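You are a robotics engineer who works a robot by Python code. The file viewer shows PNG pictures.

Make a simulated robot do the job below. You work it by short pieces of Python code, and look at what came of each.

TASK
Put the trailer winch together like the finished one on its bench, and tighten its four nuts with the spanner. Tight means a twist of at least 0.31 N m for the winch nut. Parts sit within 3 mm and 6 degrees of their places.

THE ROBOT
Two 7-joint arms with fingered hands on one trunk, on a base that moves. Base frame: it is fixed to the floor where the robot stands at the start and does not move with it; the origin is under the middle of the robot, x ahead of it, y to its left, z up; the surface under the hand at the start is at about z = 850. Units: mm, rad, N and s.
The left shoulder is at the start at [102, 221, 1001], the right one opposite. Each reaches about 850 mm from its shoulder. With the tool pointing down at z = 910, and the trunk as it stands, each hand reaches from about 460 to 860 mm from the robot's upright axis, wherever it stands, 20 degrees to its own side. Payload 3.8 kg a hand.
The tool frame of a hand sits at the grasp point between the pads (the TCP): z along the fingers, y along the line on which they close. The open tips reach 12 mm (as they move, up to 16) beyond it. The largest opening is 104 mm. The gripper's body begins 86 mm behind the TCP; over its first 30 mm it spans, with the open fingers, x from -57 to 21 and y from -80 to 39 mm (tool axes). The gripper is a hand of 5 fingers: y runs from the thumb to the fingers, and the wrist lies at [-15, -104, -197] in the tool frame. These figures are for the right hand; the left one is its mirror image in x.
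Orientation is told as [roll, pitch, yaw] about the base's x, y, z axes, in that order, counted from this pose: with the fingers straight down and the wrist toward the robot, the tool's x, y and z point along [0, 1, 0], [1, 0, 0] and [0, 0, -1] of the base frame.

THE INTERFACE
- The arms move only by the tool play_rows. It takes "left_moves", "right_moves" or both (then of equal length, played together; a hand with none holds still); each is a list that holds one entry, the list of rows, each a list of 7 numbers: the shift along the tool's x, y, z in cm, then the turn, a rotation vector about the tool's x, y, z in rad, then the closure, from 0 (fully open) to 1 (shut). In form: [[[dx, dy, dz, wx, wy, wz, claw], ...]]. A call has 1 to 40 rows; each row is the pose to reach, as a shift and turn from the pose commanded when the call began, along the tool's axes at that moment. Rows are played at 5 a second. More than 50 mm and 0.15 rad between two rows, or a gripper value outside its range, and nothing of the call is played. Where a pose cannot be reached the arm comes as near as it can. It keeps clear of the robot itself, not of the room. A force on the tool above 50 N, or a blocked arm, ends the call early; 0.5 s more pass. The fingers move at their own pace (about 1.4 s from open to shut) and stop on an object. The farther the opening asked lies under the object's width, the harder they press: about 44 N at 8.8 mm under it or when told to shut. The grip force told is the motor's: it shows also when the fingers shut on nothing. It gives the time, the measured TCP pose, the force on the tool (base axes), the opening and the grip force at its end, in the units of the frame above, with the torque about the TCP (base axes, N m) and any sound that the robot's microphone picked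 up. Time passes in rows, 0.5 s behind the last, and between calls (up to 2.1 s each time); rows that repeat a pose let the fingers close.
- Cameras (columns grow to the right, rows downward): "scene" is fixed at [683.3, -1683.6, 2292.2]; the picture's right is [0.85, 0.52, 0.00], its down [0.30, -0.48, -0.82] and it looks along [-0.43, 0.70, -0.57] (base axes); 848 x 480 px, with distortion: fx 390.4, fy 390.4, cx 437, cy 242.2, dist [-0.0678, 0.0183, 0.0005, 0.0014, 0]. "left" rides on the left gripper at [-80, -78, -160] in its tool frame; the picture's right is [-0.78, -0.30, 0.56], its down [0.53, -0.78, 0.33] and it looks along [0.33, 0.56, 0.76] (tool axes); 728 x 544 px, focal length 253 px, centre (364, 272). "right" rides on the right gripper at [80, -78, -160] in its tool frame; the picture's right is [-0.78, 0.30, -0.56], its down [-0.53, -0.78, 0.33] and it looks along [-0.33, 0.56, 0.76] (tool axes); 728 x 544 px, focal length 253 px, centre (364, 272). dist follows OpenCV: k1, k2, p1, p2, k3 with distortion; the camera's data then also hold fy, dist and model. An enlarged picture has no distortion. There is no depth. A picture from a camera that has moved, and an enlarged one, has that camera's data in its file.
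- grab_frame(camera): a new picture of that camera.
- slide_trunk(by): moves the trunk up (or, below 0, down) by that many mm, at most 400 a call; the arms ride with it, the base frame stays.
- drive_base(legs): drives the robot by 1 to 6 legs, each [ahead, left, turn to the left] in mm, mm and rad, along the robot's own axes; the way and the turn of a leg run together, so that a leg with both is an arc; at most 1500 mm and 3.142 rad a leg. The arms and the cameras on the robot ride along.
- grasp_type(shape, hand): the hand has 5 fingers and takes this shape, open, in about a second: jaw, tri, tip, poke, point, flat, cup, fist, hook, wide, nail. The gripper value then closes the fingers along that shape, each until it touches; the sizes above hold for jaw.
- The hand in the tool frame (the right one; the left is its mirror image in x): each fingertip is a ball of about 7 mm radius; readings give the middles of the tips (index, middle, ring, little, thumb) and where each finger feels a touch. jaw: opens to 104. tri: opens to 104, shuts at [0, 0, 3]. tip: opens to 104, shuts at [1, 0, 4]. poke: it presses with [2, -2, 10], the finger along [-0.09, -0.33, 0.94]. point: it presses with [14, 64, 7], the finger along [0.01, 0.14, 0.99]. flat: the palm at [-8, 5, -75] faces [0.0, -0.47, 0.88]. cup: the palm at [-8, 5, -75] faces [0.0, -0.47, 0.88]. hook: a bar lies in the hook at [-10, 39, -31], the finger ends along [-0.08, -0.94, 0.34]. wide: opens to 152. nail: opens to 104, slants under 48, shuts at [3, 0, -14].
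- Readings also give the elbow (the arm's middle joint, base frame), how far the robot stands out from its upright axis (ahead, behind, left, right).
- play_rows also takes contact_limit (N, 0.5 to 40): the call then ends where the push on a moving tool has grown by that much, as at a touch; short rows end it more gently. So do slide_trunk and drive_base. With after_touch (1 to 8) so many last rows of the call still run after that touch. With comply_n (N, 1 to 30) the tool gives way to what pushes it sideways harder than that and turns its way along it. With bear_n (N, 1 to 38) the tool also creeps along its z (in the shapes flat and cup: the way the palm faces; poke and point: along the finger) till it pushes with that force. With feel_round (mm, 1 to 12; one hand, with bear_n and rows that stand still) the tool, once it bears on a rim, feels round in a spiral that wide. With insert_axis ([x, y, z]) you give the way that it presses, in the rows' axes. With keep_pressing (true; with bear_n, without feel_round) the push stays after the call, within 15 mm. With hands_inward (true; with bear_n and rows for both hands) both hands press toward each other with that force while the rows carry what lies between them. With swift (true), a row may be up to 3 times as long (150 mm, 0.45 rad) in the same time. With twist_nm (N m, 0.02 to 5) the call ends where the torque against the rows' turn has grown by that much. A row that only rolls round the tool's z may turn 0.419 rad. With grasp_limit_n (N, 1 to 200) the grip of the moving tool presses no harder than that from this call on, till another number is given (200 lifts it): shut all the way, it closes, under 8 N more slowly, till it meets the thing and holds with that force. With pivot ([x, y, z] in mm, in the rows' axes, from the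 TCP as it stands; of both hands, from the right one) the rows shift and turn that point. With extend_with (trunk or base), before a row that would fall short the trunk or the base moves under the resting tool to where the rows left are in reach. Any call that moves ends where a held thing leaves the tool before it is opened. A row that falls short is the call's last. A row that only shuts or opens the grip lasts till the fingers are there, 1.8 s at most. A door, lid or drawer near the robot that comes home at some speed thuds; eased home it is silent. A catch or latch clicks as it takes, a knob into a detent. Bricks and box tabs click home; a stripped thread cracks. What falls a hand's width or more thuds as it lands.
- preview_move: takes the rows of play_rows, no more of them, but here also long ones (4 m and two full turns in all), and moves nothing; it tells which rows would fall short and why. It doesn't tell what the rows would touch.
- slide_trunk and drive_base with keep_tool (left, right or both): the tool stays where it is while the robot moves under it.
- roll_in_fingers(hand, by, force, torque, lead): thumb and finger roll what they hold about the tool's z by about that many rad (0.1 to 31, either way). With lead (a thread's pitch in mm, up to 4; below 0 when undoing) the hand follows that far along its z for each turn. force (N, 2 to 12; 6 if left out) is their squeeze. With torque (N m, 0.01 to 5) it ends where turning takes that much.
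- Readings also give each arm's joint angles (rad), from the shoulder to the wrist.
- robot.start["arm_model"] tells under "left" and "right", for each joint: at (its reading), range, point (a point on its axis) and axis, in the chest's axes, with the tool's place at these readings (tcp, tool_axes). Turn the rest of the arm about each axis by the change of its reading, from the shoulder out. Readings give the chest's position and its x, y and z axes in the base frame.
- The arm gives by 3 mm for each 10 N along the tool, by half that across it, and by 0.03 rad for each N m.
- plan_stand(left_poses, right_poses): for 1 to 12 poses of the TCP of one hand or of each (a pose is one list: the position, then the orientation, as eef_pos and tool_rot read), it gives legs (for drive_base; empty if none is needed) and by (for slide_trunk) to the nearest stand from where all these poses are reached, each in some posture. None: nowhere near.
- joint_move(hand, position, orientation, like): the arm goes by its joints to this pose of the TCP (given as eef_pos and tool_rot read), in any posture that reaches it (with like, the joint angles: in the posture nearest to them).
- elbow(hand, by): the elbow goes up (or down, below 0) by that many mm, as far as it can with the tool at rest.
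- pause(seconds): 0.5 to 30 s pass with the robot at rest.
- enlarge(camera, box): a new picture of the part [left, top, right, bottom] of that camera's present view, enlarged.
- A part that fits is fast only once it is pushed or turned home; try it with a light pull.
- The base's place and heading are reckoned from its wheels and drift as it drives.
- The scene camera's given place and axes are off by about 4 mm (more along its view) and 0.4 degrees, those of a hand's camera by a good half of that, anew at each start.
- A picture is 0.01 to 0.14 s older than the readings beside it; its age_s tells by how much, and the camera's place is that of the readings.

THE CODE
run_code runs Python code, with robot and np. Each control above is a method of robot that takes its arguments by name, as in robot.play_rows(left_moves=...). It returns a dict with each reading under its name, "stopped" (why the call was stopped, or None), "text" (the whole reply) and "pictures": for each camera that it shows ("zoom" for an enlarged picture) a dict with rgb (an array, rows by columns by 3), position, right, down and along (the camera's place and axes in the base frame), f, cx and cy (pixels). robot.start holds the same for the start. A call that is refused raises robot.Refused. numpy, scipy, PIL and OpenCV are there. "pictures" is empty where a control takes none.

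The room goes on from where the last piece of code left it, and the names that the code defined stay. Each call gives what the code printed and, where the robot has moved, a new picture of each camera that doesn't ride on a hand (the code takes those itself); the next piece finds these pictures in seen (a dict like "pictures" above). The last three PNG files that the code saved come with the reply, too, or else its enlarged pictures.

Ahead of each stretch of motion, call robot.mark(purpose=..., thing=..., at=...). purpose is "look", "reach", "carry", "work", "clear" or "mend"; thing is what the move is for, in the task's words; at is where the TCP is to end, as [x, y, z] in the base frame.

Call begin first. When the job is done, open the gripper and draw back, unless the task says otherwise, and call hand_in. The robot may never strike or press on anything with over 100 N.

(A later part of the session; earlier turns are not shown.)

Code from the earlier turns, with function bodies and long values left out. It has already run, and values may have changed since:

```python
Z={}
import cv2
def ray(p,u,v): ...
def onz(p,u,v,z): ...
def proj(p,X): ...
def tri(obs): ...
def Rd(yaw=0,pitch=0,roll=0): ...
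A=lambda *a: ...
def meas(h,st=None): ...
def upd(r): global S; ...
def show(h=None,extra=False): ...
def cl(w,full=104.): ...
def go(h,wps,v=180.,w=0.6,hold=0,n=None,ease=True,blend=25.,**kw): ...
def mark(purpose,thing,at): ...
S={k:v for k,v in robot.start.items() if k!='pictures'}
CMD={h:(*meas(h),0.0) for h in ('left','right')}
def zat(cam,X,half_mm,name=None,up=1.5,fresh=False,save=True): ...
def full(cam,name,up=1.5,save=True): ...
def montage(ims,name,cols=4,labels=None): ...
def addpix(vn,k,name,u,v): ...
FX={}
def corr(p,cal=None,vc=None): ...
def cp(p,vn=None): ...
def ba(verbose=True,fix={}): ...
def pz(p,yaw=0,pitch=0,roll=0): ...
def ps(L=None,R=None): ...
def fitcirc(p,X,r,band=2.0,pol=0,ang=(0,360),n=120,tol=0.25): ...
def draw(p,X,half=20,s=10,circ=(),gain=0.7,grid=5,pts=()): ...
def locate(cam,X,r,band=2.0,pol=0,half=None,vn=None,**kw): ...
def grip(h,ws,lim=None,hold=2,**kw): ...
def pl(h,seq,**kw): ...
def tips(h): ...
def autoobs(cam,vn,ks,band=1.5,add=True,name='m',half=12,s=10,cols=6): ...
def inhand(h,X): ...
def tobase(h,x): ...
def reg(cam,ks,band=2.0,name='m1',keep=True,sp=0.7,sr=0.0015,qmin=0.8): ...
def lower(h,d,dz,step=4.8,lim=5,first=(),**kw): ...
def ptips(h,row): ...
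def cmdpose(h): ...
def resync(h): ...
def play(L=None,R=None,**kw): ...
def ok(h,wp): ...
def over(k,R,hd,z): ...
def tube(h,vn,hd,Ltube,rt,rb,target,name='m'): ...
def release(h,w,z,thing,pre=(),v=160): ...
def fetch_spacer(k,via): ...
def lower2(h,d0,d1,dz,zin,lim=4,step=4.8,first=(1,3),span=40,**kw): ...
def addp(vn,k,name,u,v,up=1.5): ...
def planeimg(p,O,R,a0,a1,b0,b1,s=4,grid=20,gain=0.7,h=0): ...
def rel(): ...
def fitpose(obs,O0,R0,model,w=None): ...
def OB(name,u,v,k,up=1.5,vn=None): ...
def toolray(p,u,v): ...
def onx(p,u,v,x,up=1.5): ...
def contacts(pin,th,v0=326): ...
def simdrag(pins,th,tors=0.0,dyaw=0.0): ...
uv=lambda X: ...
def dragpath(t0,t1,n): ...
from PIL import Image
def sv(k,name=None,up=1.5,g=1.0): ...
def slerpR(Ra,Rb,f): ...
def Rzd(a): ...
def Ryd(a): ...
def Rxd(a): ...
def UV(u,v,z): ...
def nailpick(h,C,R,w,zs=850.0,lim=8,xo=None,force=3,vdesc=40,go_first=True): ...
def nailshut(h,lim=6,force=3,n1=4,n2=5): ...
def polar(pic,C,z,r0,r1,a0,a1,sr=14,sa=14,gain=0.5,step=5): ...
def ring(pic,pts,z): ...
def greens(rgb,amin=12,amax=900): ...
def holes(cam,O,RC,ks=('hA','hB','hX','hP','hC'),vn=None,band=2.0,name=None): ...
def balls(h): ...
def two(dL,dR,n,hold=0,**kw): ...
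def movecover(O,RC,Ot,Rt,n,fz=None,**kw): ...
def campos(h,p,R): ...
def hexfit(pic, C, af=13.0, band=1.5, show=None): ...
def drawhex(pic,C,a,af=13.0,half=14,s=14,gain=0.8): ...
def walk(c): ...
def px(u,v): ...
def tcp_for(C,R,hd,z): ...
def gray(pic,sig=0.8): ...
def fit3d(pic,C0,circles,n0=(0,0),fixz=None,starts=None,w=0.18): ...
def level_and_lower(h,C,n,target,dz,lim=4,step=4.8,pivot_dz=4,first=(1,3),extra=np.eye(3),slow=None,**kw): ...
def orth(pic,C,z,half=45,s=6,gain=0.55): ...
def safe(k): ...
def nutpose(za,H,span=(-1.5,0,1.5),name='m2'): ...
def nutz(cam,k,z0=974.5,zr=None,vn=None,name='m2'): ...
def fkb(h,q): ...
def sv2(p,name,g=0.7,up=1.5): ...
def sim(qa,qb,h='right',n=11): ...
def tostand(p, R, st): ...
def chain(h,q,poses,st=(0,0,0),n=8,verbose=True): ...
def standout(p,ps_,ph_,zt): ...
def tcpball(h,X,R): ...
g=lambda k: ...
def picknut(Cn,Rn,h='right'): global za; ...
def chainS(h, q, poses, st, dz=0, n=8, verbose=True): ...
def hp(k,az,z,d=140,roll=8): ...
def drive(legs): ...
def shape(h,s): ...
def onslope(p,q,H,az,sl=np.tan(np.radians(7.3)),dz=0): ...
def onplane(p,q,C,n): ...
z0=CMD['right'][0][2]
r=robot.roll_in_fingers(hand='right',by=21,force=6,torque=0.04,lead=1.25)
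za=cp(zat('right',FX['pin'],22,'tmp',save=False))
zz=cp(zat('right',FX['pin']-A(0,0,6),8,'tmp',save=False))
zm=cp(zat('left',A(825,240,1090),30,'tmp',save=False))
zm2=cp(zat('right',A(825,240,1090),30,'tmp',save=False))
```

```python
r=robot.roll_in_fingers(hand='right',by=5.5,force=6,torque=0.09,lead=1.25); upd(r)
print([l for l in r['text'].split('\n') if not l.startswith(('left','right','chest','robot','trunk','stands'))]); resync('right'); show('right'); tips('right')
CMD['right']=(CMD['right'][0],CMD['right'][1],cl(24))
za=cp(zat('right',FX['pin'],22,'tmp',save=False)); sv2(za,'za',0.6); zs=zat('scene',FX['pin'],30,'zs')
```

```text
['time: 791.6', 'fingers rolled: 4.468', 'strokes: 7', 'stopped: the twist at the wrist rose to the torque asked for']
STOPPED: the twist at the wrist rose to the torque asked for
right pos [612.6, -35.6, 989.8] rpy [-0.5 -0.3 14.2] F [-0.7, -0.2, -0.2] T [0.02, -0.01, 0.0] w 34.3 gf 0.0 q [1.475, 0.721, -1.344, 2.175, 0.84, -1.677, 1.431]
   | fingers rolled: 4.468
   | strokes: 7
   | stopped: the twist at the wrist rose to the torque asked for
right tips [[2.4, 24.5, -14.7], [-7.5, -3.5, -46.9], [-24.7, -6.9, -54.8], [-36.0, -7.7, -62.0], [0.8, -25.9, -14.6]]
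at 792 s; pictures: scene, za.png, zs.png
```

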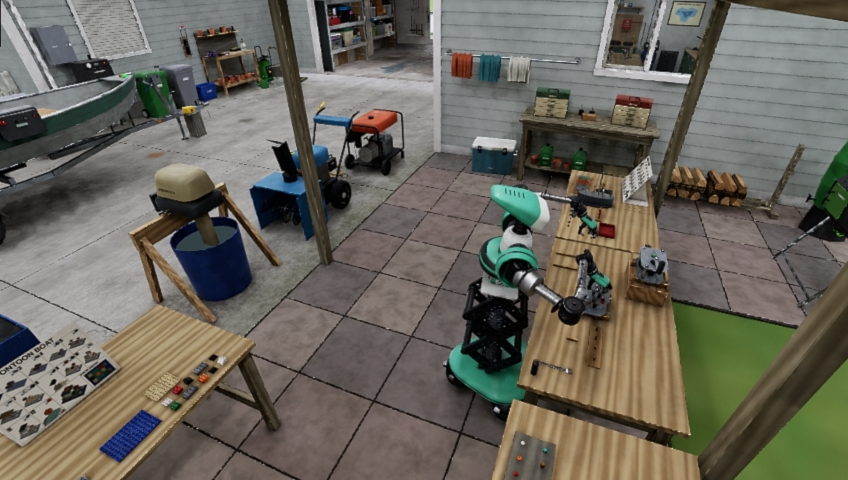

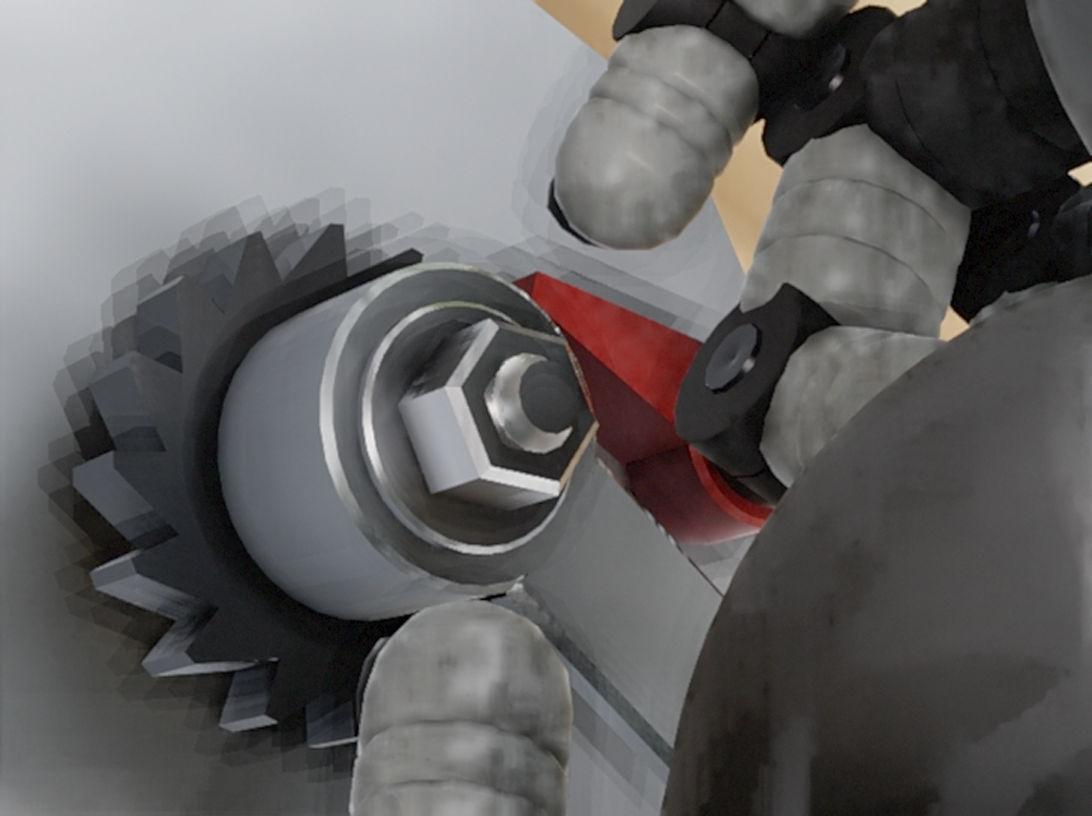

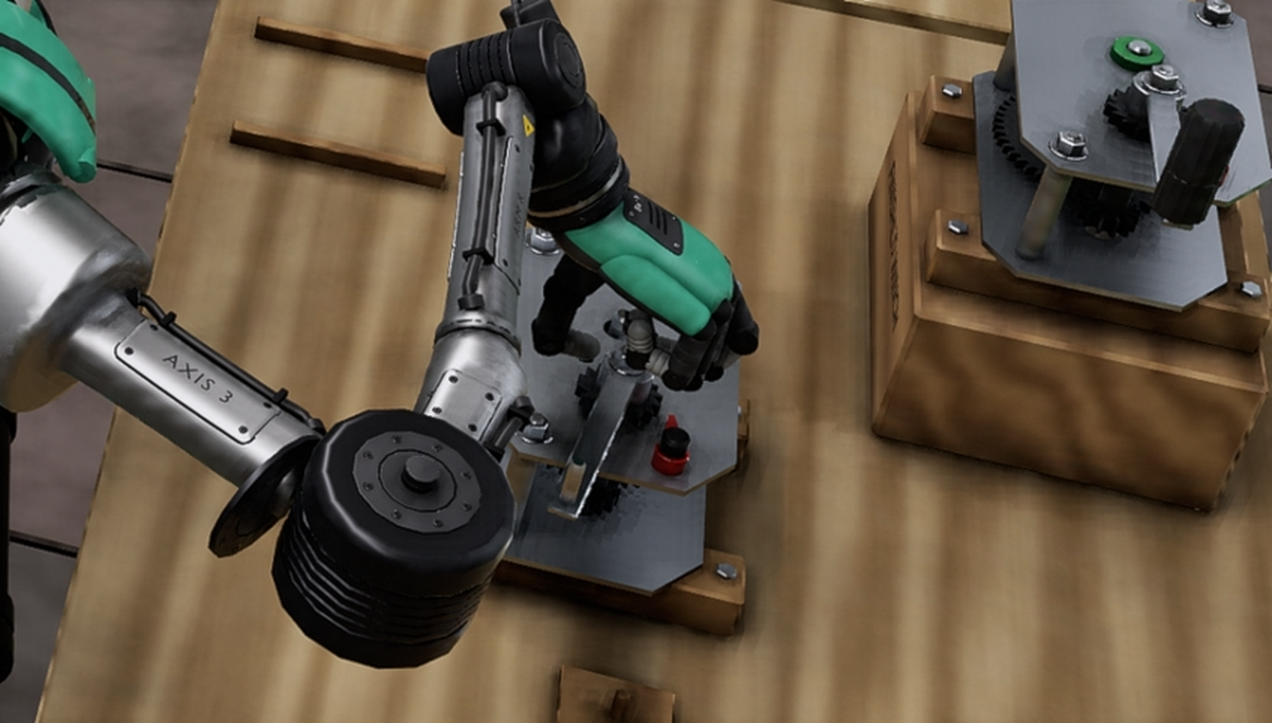

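```python
standout(za,(548,398),(528,404),1008.8)
pR,RR,_=CMD['right']; c=cl(34); CMD['right']=(pR,RR,c)
def leg_to(x,y,hd):
    B=np.array(S['robot x, y, heading']); th=np.radians(hd)-B[2]; d=Rzd(-np.degrees(B[2]))@A(x-B[0],y-B[1],0)
    s,k=(np.sin(th)/th,(1-np.cos(th))/th) if abs(th)>1e-4 else (1,0)
    a=np.linalg.solve([[s,-k],[k,s]],d[:2]); return [float(a[0]),float(a[1]),float(th)]
wr=[(pR+A(0,0,50),RR,c),(A(680,-190,1050),Rd(20),c),(A(760,-420,1010),Rd(25),c)]
if ok('right',wr):
    mark('reach','crank grip',A(483,-548,895)); go('right',wr,v=200,blend=25)
    L=leg_to(5,55,-4); print(L); drive([L]); show('right')
full('right','right')
za=cp(zat('right',A(483,-548,890),55,'tmp',save=False)); sv2(za,'za',0.6)
```

```text
stud [ 610.78  -32.25 1008.8 ] stands out 2.73 resid 0.09
[-132.8709485150863, 194.7074610795415, -0.4088131700797732]
None [-5.8   53.3   -0.055]
left [ 465.4  399.8 1021.2] [ 464.7  399.  1020. ] [  0.1  -0.2 -23.4]
right [ 437.6 -459.1 1010.8] [ 438.1 -460.2 1010. ] [-0.2  0.1  2.3]
right pos [437.6, -459.1, 1010.8] rpy [-0.3  0.1  2.3] F [-0.6, 0.6, -1.1] T [-0.02, 0.01, -0.07] w 34.3 gf 0.0 q [1.306, 1.698, -1.148, 1.794, 1.616, -0.969, 0.012]
at 798 s; pictures: scene, right.png, za.png
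```

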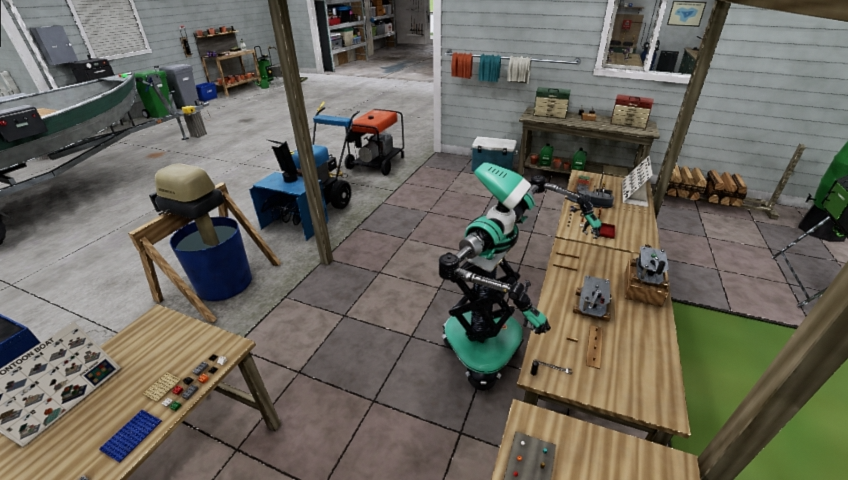

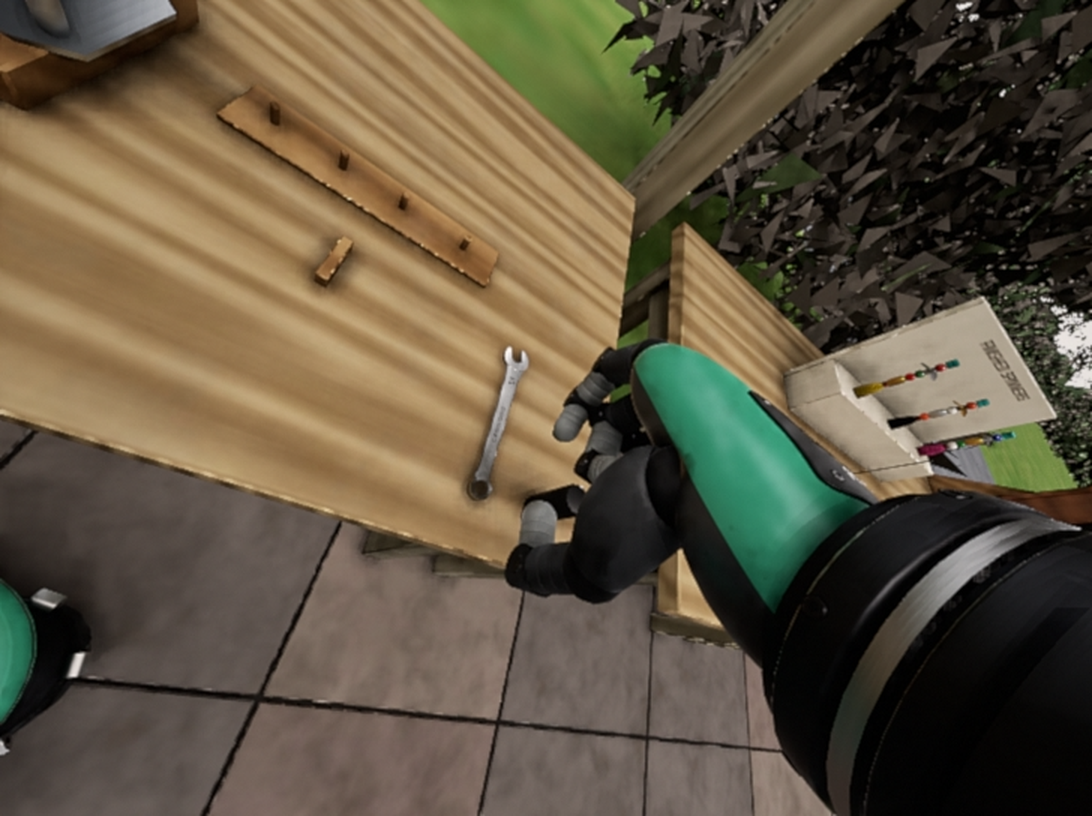

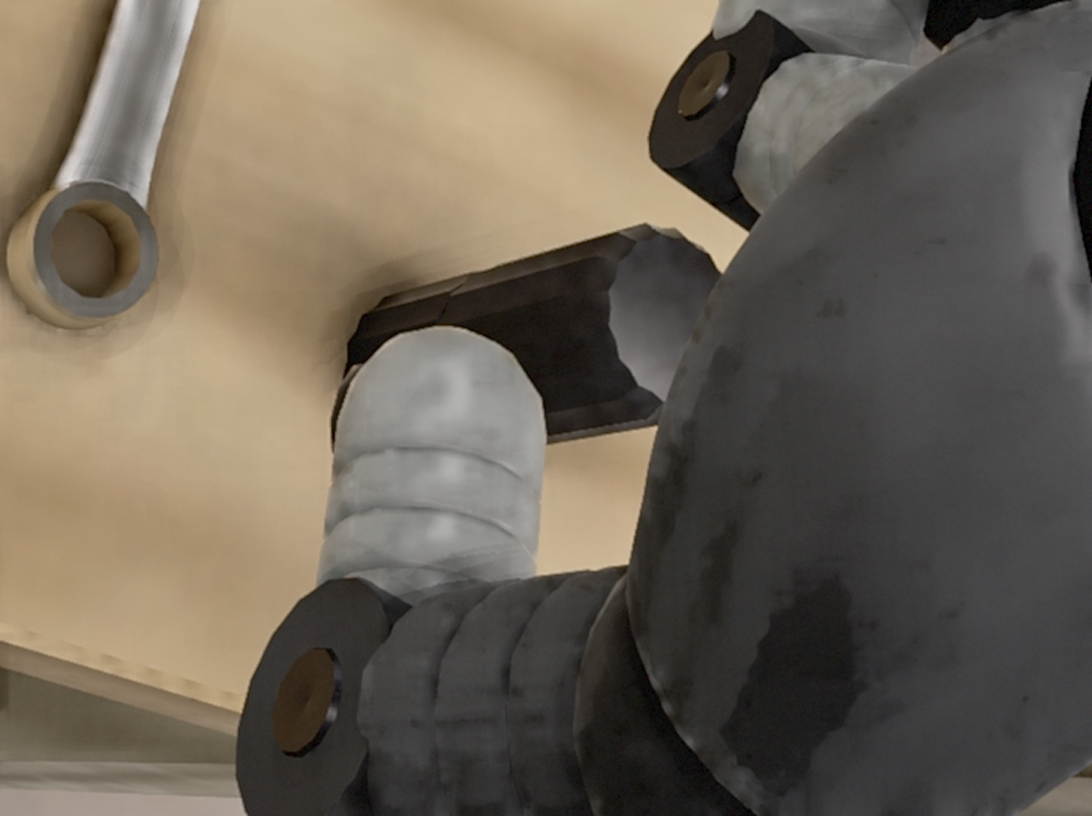

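```python
Cg=onz(za,*px(680,318),922.7); print(Cg)
Rg_=Rd(-5); Tg=A(Cg[0],Cg[1],0)-Rg_@A(2.6,-0.6,0); Tg[2]=922
wr=[(Tg+A(-8,14,38),Rg_,cl(36)),(Tg,Rg_,cl(36))]
if ok('right',wr):
    mark('reach','crank grip',Tg-A(0,0,28)); go('right',wr,v=120,blend=20); show('right')
za=cp(zat('right',A(Cg[0],Cg[1],900),38,'tmp',save=False)); sv2(za,'za',0.5)
Cc,rc,qc=fitcirc(za,Cg,10,4.0); print(Cc,rc,qc); Image.fromarray(draw(za,Cc,20,14,[(Cc,rc)],gain=.5)).save('m1.png')
```

```text
[ 485.276 -545.985  922.7  ]
right pos [486.7, -549.1, 921.6] rpy [ 0.1  0.2 -4.9] F [-0.3, -0.3, 0.2] T [-0.04, 0.0, 0.0] w 35.0 gf 0.1 q [1.194, 1.466, -1.199, 1.337, 1.639, -0.813, -0.148]
   | right joints allow a turn about the tool's z of: [2.443, -0.873]
[ 487.183 -545.045  922.7  ] 11.315258825631098 0.8666666666666667
at 800 s; pictures: scene, za.png, m1.png
```

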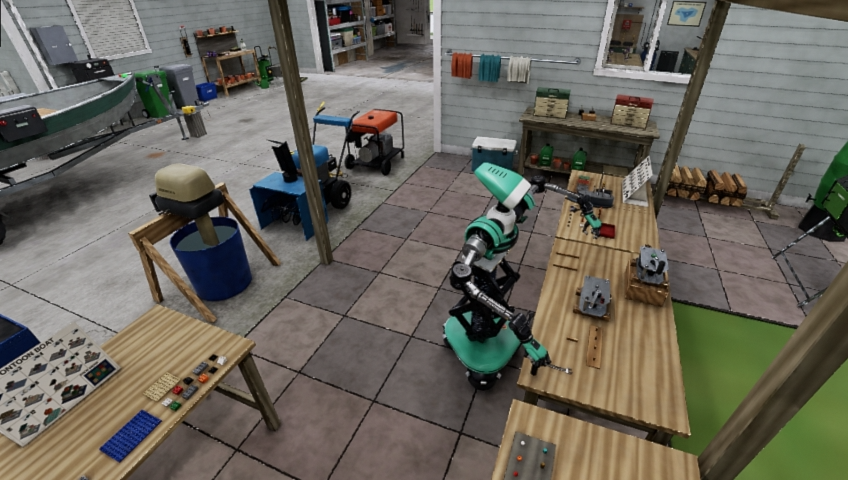

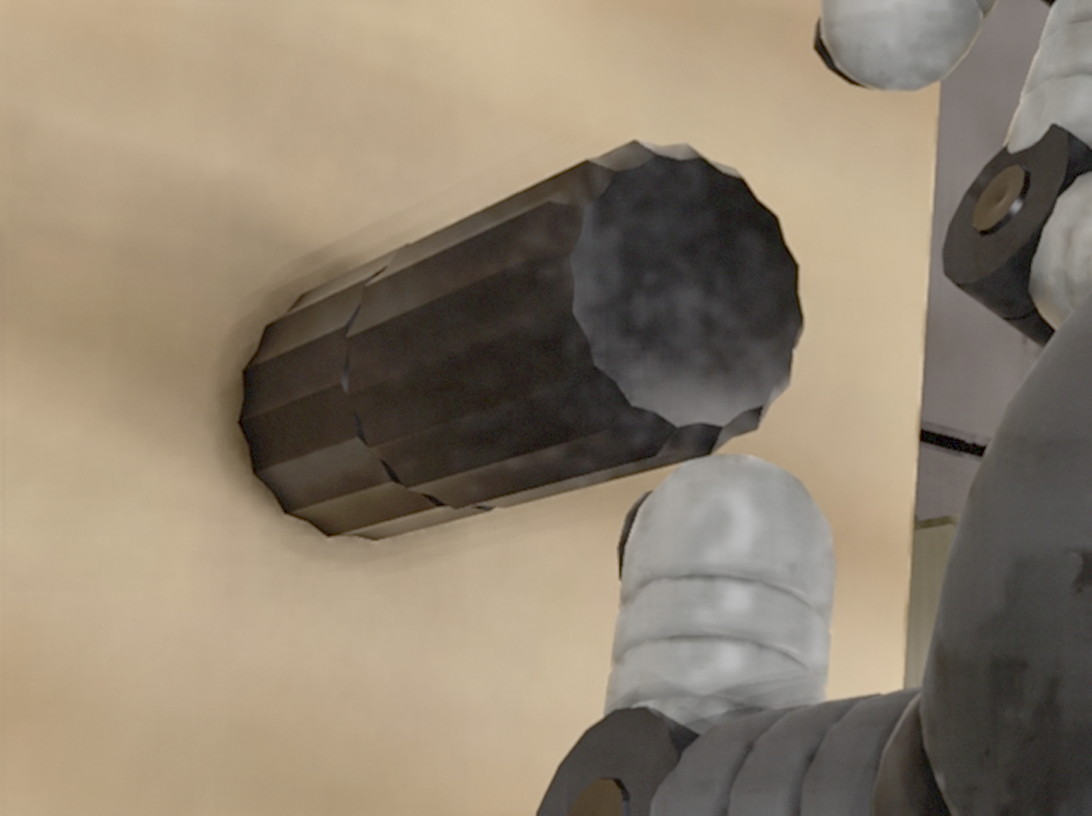

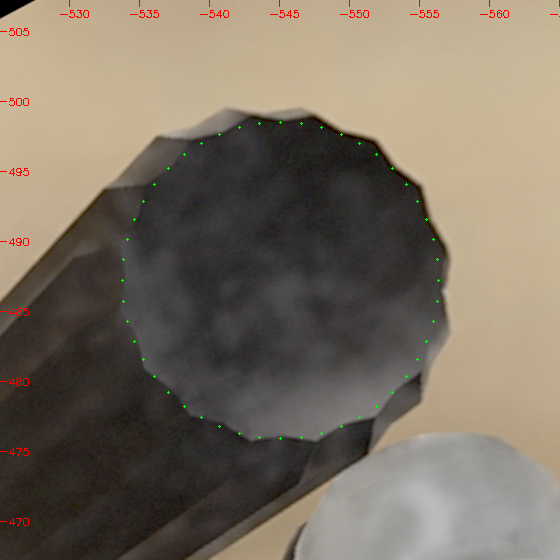

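```python
c,a,e=ring(za,[(298,298),(266,325),(243,372),(239,420),(254,472),(285,514),(330,537),(378,540)],852.8); print(c.round(2),e)
pr,Rr=meas('right'); dp=CMD['right'][0]-pr
Cg=A((487.3+c[0])/2+dp[0]*.7,(-545.3+c[1])/2+dp[1]*.7,0)
Tg=Cg-Rg_@A(2.4,-0.6,0); Tg[2]=893; co=cl(35); print(Tg)
mark('reach','crank grip',Tg)
pl('right',[(A(Tg[0],Tg[1],z),Rg_,co) for z in (917,908,899,894,893)]+[(Tg,Rg_,1.0)]*8,grasp_limit_n=10); show('right'); tips('right')
mark('carry','crank grip',Tg+A(0,0,25))
pl('right',[(Tg+A(0,0,k),Rg_,1.0) for k in (2,7,14,21,25)]); show('right')
za=cp(zat('right',tobase('right',A(2.4,0,8)),38,'tmp',save=False)); sv2(za,'za',0.5)
```

```text
[ 487.91 -546.12   14.  ] 0.07934742602834177
[ 487.259 -547.824  893.   ]
right pos [487.7, -547.8, 894.1] rpy [ 0.   0.1 -4.9] F [0.6, 0.0, 0.9] T [0.06, 0.01, 0.01] w 21.8 gf 10.1 q [1.145, 1.443, -1.218, 1.314, 1.653, -0.744, -0.162]
   | left_mean force: [-0.2, 0.05, 0.02]
   | right_mean force: [-0.35, 0.09, 1.75]
   | right_touch: [[3.2, 12.7, -11.7], -, -, -, [3.6, -15.1, -11.7]]
   | right joints allow a turn about the tool's z of: [2.443, -0.873]
right tips [[1.1, 17.7, -14.3], [-8.0, -1.4, -58.8], [-25.7, -4.8, -64.7], [-36.7, -6.0, -69.8], [2.7, -20.4, -14.9]]
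right pos [486.7, -548.2, 918.7] rpy [ 0.   0.2 -4.9] F [-0.4, -0.1, -0.5] T [-0.01, 0.01, -0.04] w 21.7 gf 9.9 q [1.175, 1.461, -1.189, 1.335, 1.634, -0.803, -0.145]
   | right_touch: [[3.3, 13.3, -11.9], -, -, -, [4.0, -14.9, -12.4]]
   | right joints allow a turn about the tool's z of: [2.443, -0.873]
at 805 s; pictures: scene, za.png
```

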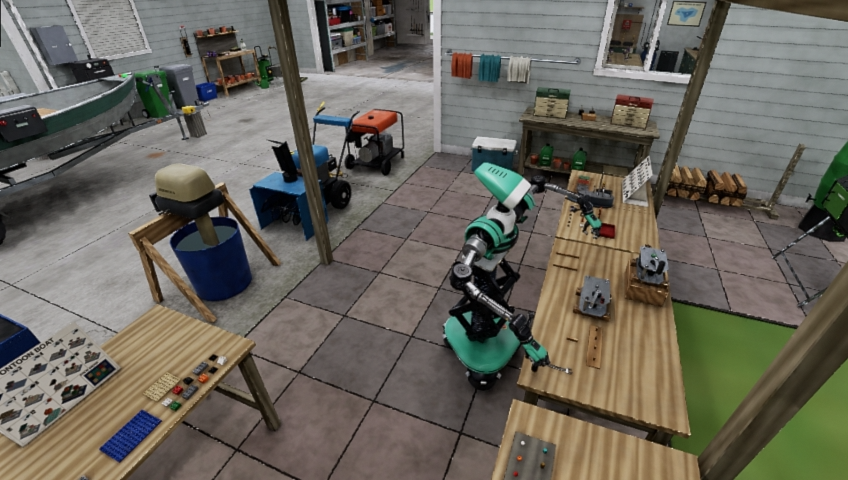

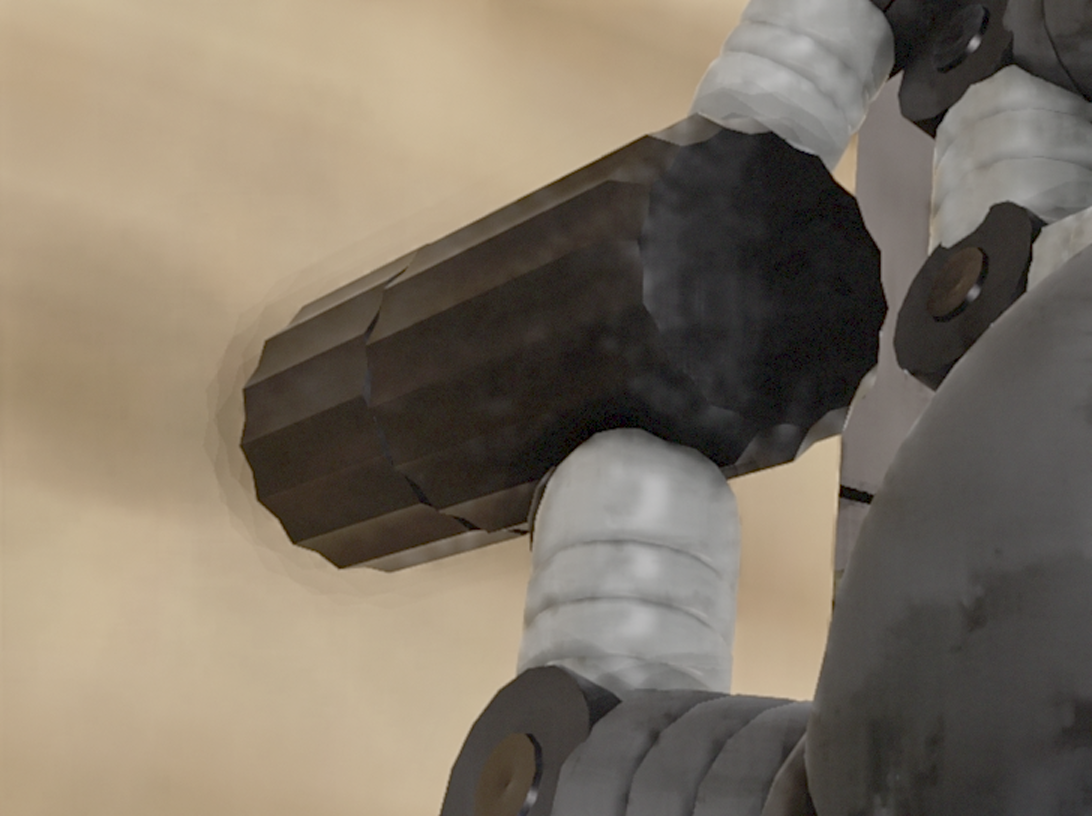

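```python
Rg2=Rd(5); Tg2=A(604,-145,0)-Rg2@A(3,-1,0); Tg2[2]=1094
wr=[(A(520,-420,1020),Rd(-2),1.0),(Tg2+A(-10,-50,8),Rg2,1.0),(Tg2,Rg2,1.0)]
if ok('right',wr):
    mark('carry','crank grip',Tg2-A(0,0,54)); go('right',wr,v=150,blend=40); show('right')
za=cp(zat('right',A(604,-145,1050),48,'tmp',save=False)); sv2(za,'za',0.5); full('right','right')
```

```text
right pos [603.6, -146.2, 1092.6] rpy [-0.1  0.1  5.1] F [-0.2, 0.3, -0.6] T [0.0, 0.0, 0.04] w 21.4 gf 10.2 q [1.613, 0.716, -1.159, 1.538, 1.126, -1.41, 0.613]
   | right_touch: [[2.8, 12.8, -12.2], -, -, -, [3.6, -13.8, -11.6]]
   | right joints allow a turn about the tool's z of: [1.92, -1.571]
at 809 s; pictures: scene, za.png, right.png
```

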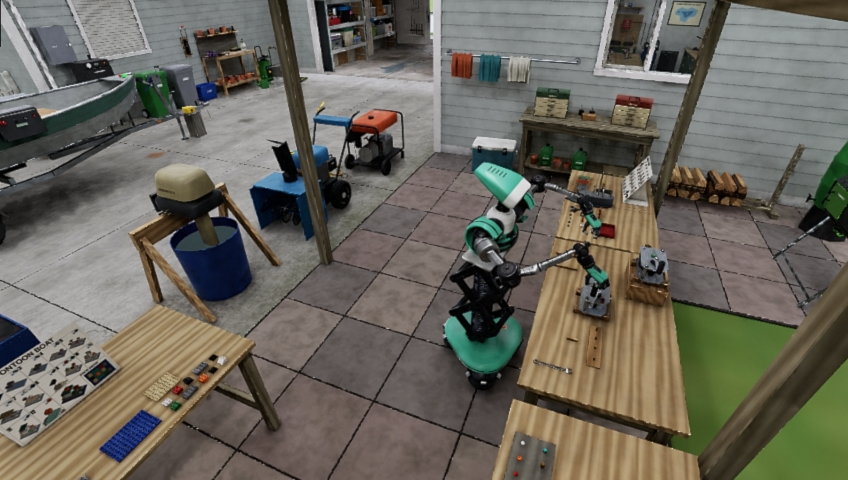

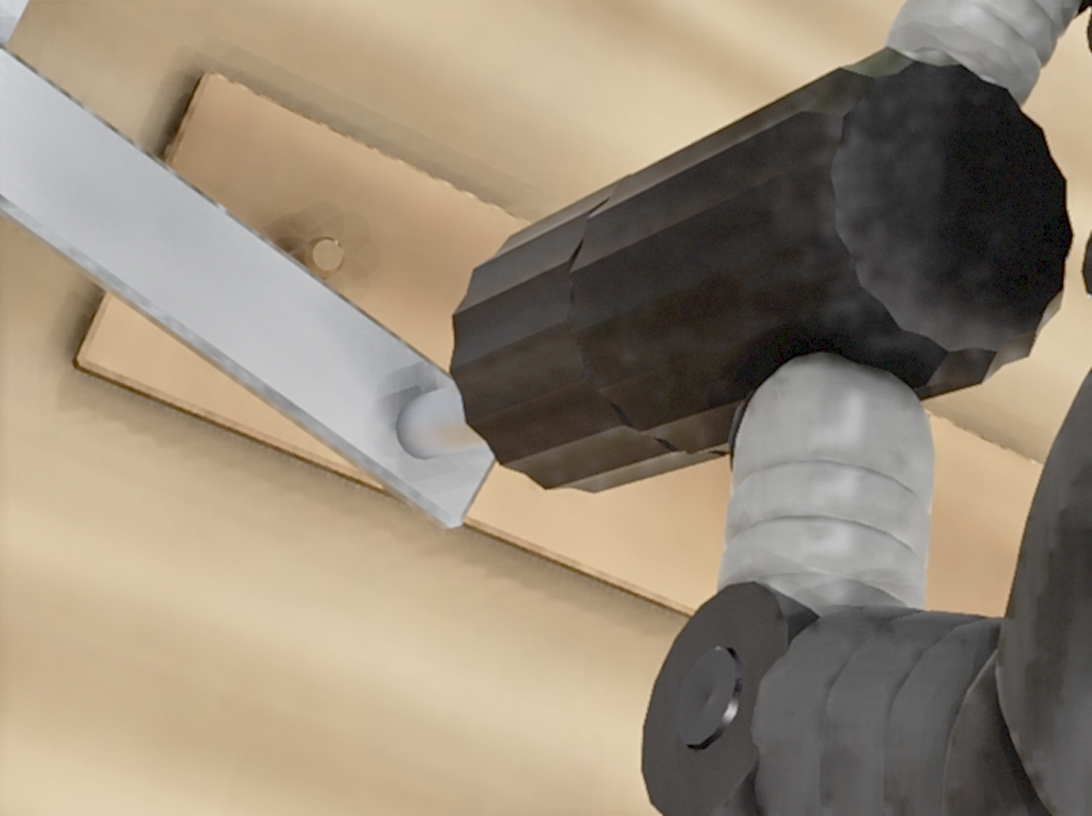

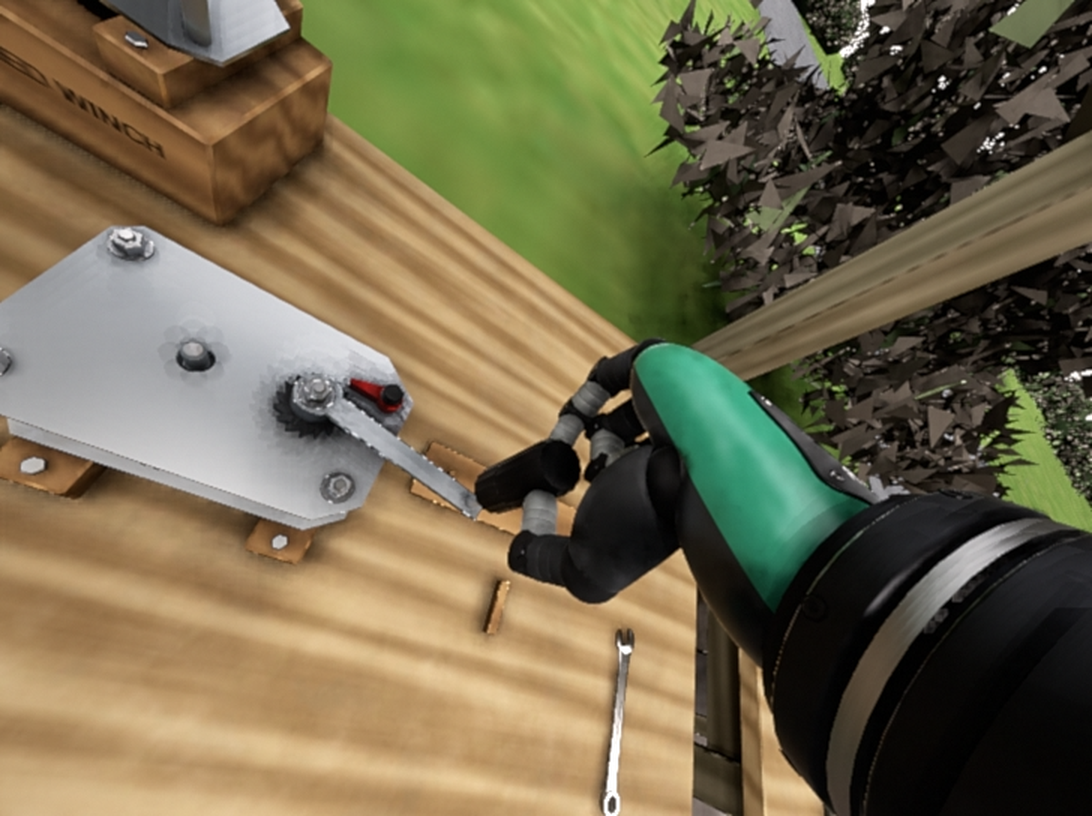

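```python
pr,Rr=meas('right')
ims=[];OFF={}
for k,r0 in (('axle',4.45),('pin',2.97),('studA',2.97),('studC',2.97)):
    z=cp(zat('right',FX[k],14,'tmp',save=False)); Cq,rq,qq=fitcirc(z,FX[k]+A(1.5,1.5,0),r0,4.0); OFF[k]=Cq; print(k,(Cq-FX[k]).round(2),round(rq,2),round(qq,2)); ims.append(draw(z,Cq,10,12,[(Cq,rq)]))
montage(ims,'m2',cols=4)
for z in (992,994,996.3):
    c,a,e=ring(za,[(430,391),(408,402),(397,425),(402,448),(422,459)],z); d=c[:2]-OFF['pin'][:2]; print(z,'pin base',c.round(2),round(e,2),'dist',np.linalg.norm(d).round(2),'az',np.degrees(np.arctan2(d[1],d[0])).round(1))
    E=[onz(za,*px(*q),z) for q in ((463,521),(493,460))]; print('  end',[np.linalg.norm(X[:2]-OFF['pin'][:2]).round(1) for X in E])
cb,a,e=ring(za,[(510,236),(474,270),(453,317),(450,370),(467,424),(498,463),(545,489),(595,492)],pr[2]-41.3); print('bottom',cb.round(2),e)
ct,a,e=ring(za,[(920,63),(865,90),(838,150),(837,205),(860,270),(900,327),(960,352),(1040,315),(1070,235),(1058,160),(1030,110)],pr[2]+28.6); print('top',ct.round(2),e)
```

```text
axle [1.25 1.   0.  ] 4.45 0.97
pin [1.25 1.36 0.  ] 2.97 1.0
studA [1.84 0.82 0.  ] 3.63 0.72
studC [1.56 1.65 0.  ] 2.93 0.9
992 pin base [ 609.43 -154.01    4.29] 0.21 dist 124.69 az -91.0
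  end [np.float64(135.0), np.float64(134.4)]
994 pin base [ 608.75 -153.41    4.26] 0.21 dist 124.11 az -91.4
  end [np.float64(134.4), np.float64(133.7)]
996.3 pin base [ 607.96 -152.72    4.22] 0.21 dist 123.44 az -91.7
  end [np.float64(133.7), np.float64(133.0)]
bottom [ 603.75 -146.29   13.97] 0.032104461437761245
top [ 603.34 -144.57   11.58] 0.3169984531488428
at 809 s; pictures: m2.png
```

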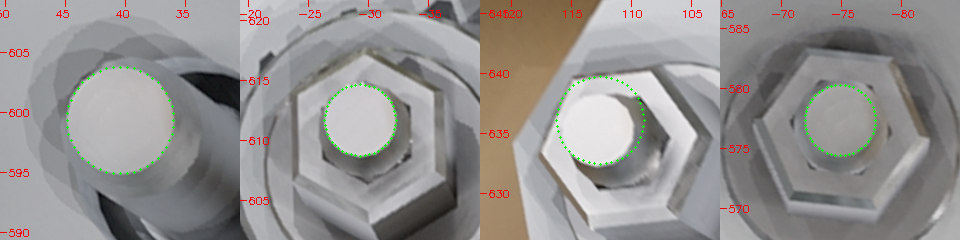

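```python
for k in FX: FX[k]=FX[k]+A(1.3,1.2,0)
zs=zat('scene',A(608,-100,1020),30,None,save=False)
im=np.asarray(zs['rgb']).astype(np.uint8); q=proj(zs,A(608,-100,1025)); x0,y0=int(q[0]-110),int(q[1]-110)
crop=cv2.resize((255*(im[y0:y0+220,x0:x0+220]/255.)**0.7).astype(np.uint8),None,fx=4.5,fy=4.5,interpolation=cv2.INTER_CUBIC); Image.fromarray(crop).save('m1.png'); print(x0,y0)
for X in (FX['pin'],A(608,-152.7,1021),A(603.75,-146.3,1051),FX['studC'],FX['axle']): print(((proj(zs,X)-A(x0,y0)+.5)*4.5-.5).round(0))
```

```text
309 123
[587. 353.]
[424. 687.]
[447. 533.]
[300. 557.]
[564. 249.]
at 809 s; pictures: m1.png
```

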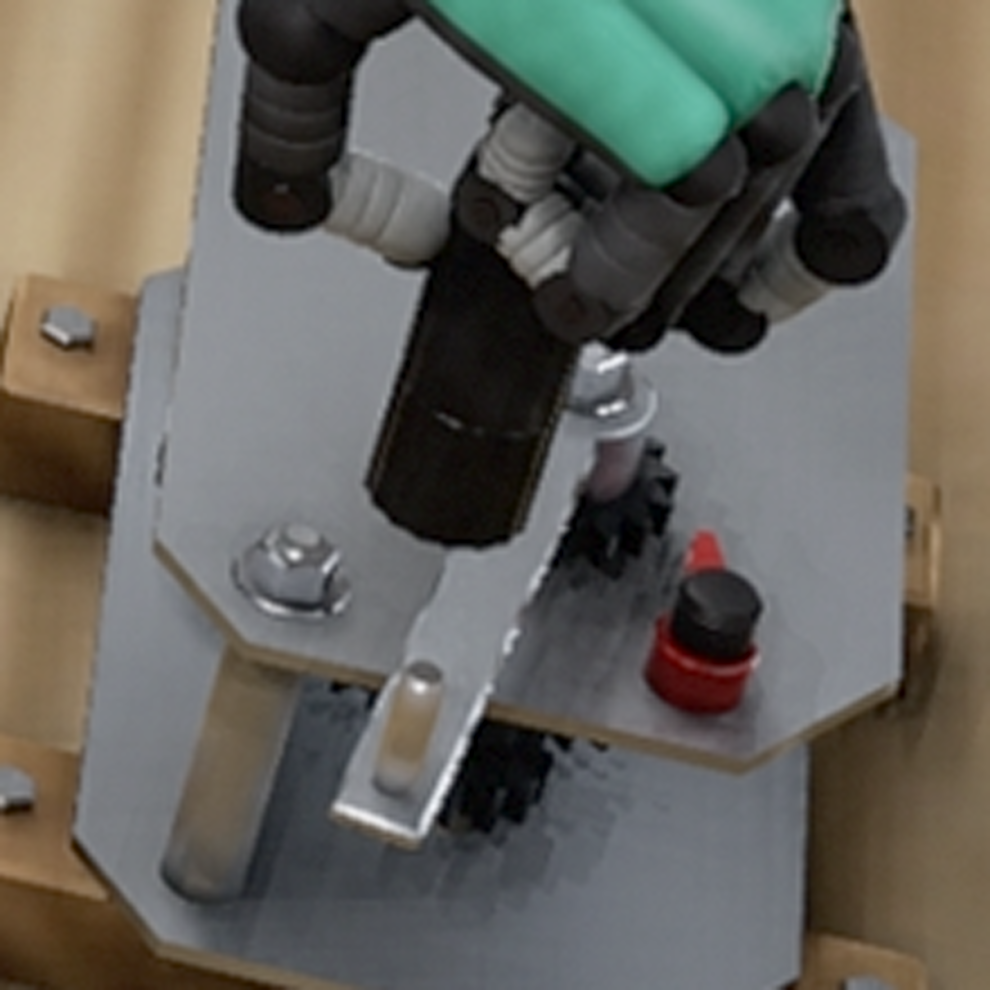

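```python
def sp_(u,v): return ((u+.5)/4.5-.5+x0,(v+19+.5)/4.5-.5+y0)
X,res=tri([(za,*proj(za,A(607.96,-152.72,996.3))),(zs,*sp_(397,779))]); print('pin foot',X.round(2),res)
o,d=ray(zs,*sp_(424,670)); t=((X-o)[:2]@d[:2])/(d[:2]@d[:2]); print('pin top',(o+d*t).round(2))
Xb,res=tri([(za,*proj(za,A(cb[0],cb[1],pr[2]-41.3))),(zs,*sp_(447,497))]); print('grip bottom',Xb.round(2),res)
Xe,res=tri([(za,*px(463,521)),(zs,*sp_(338,803))]); print('end corner',Xe.round(2),res)
Xe,res=tri([(za,*px(493,460)),(zs,*sp_(420,830))]); print('end corner',Xe.round(2),res)
zc=cp(zat('right',A(646,-63,988),14,'tmp',save=False)); Cq,rq,qq=fitcirc(zc,A(647,-63.5,988),6.3,3); 
Xc,res=tri([(zc,*proj(zc,Cq)),(zs,*sp_(718,595))]); print('cap top',Cq.round(1),Xc.round(2),res)
im=crop.copy(); th=np.linspace(0,6.283,60)
for C_,r_ in ((A(cb[0],cb[1],pr[2]-41.3),14),(A(607.96,-152.72,996.3),4),(A(FX['studC'][0],FX['studC'][1],965.5),10.3),(A(Cq[0],Cq[1],964.5),9)):
    for q in proj(zs,C_+r_*np.stack([np.cos(th),np.sin(th),0*th],1)): cv2.circle(im,(int((q[0]-x0+.5)*4.5),int((q[1]-y0+.5)*4.5-19)),1,(0,255,0),-1)
Image.fromarray(im).save('m1.png')
```

```text
pin foot [ 608.91 -153.23  994.42] [0.3 0.3]
pin top [ 608.14 -153.27 1020.81]
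grip bottom [ 602.87 -145.42 1053.75] [0.13 0.13]
end corner [ 601.47 -163.54  993.24] [0.06 0.06]
end corner [ 613.14 -163.16  992.23] [2.79 2.79]
cap top [648.1 -63.5 988. ] [648.16 -63.63 987.22] [0.32 0.32]
at 809 s; pictures: m1.png
```

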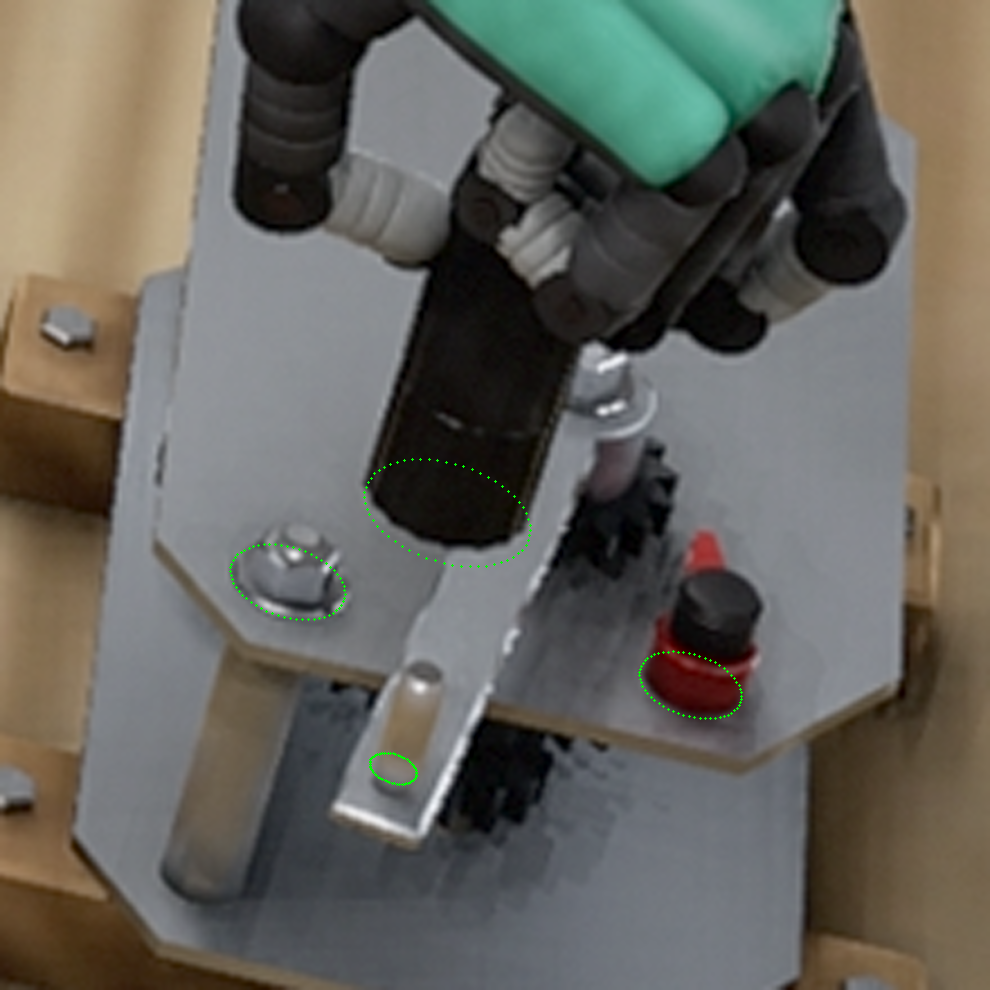

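```python
nn=A(-0.013,0.04,1); nn/=np.linalg.norm(nn)
mark('carry','crank grip',A(609,-154,1036))
r=level_and_lower('right',A(603.2,-145.7,1056),nn,(608.6,-153.6),60,lim=3,step=4.5,pivot_dz=0,first=(3,7.5,12,16.5)); show('right')
za=cp(zat('right',A(608,-153,1020),45,'tmp',save=False)); sv2(za,'za',0.5); zs=zat('scene',A(608,-100,1020),30,'zs')
```

```text
shift [ 5.4 -7.9  0. ]
went down 60.0
right pos [612.3, -157.9, 1034.8] rpy [2.3 0.6 5.2] F [0.0, 0.2, -0.1] T [0.0, 0.0, 0.02] w 21.4 gf 10.4 q [1.51, 0.759, -1.19, 1.536, 1.115, -1.279, 0.609]
   | right_touch: [[2.2, 12.8, -11.0], -, -, -, [3.7, -14.3, -12.1]]
   | right joints allow a turn about the tool's z of: [1.92, -1.571]
at 812 s; pictures: scene, za.png, zs.png
```

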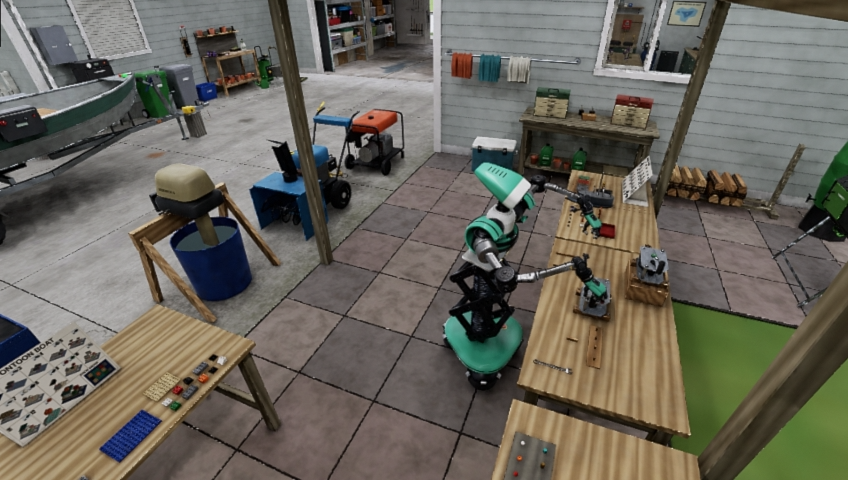

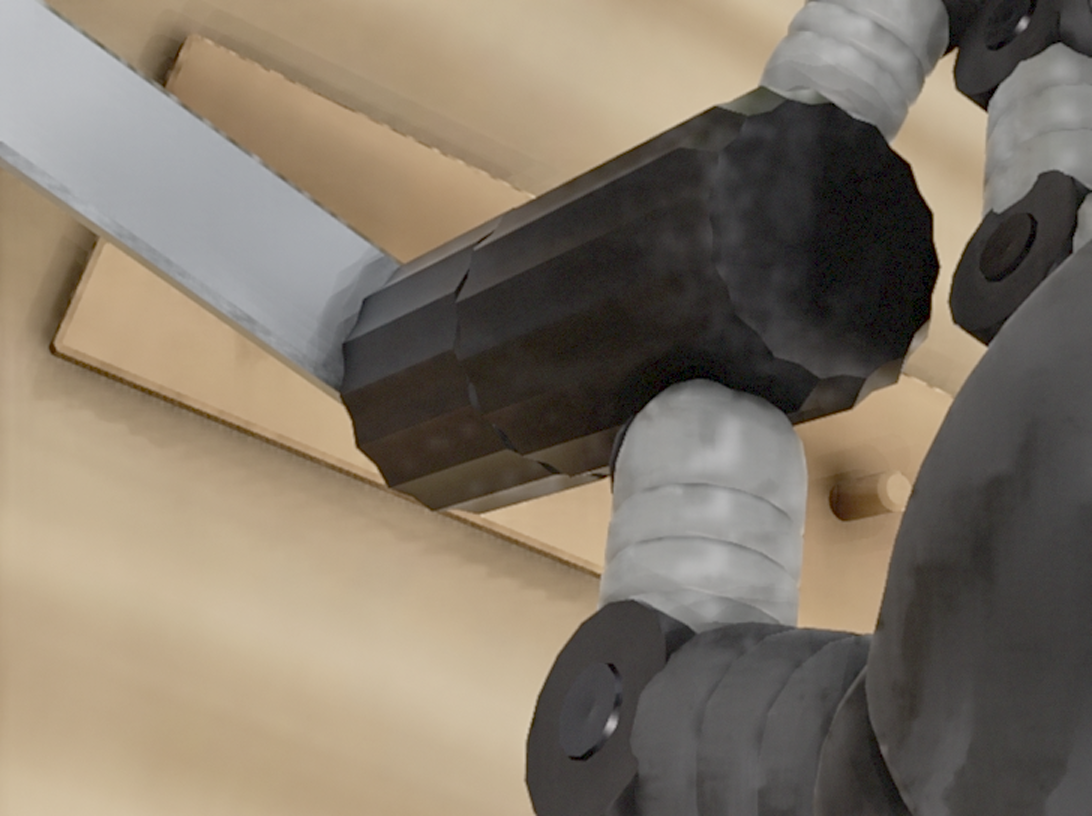

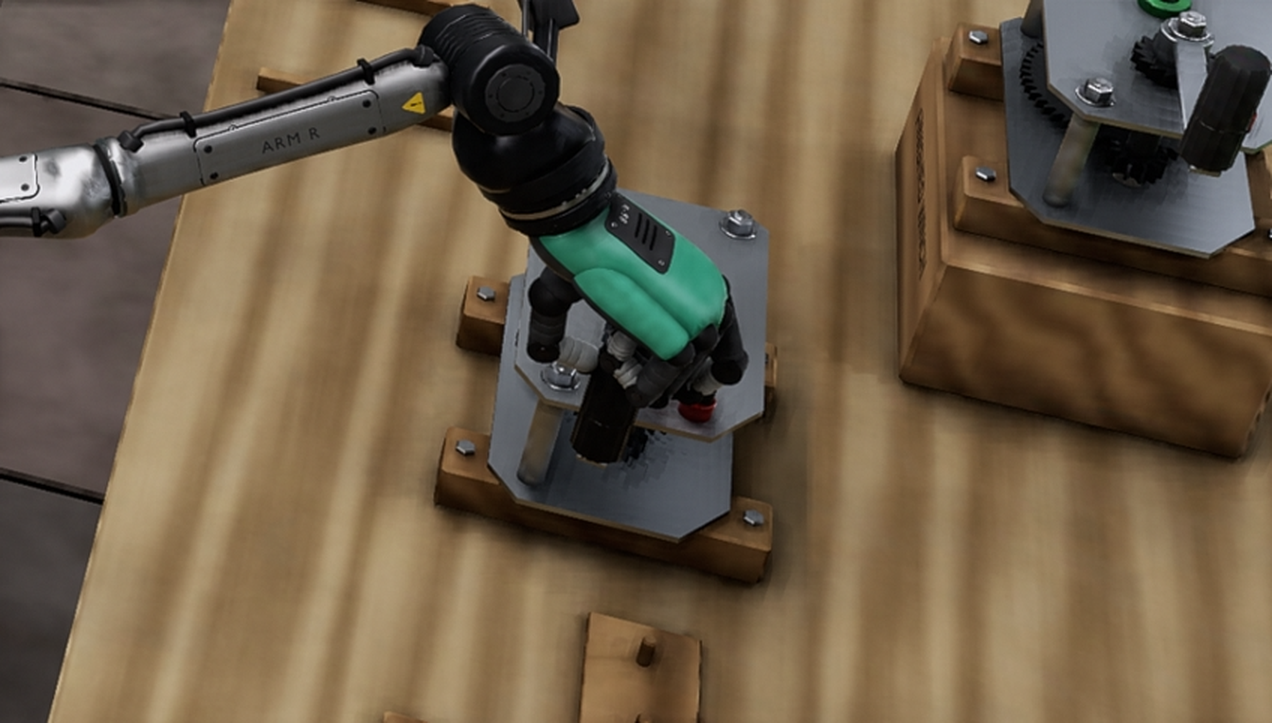

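```python
mark('work','crank grip',CMD['right'][0]-A(0,0,2))
p,R,c=CMD['right']
r=pl('right',[(p,R,c)]*8,bear_n=9); show('right'); print([l for l in r['text'].split('\n') if 'heard' in l], CMD['right'][0])
za=cp(zat('right',A(608,-153,1020),45,'tmp',save=False)); sv2(za,'za',0.5); zs=zat('scene',A(608,-100,1020),30,'zs')
```

```text
right pos [612.7, -159.1, 1031.6] rpy [2.5 0.3 5. ] F [-0.9, -1.3, 7.9] T [0.05, -0.01, -0.05] w 22.9 gf 10.1 q [1.497, 0.764, -1.189, 1.543, 1.105, -1.267, 0.613]
   | left_mean force: [-0.03, -0.1, -0.03]
   | right_mean force: [-0.02, -2.41, 6.18]
   | right_touch: [[4.1, 14.2, -11.1], -, -, -, [4.4, -14.2, -12.2]]
   | right joints allow a turn about the tool's z of: [1.92, -1.571]
   | heard: snap
['heard: snap'] [ 611.1  -157.15 1025.55]
at 814 s; pictures: scene, za.png, zs.png
```

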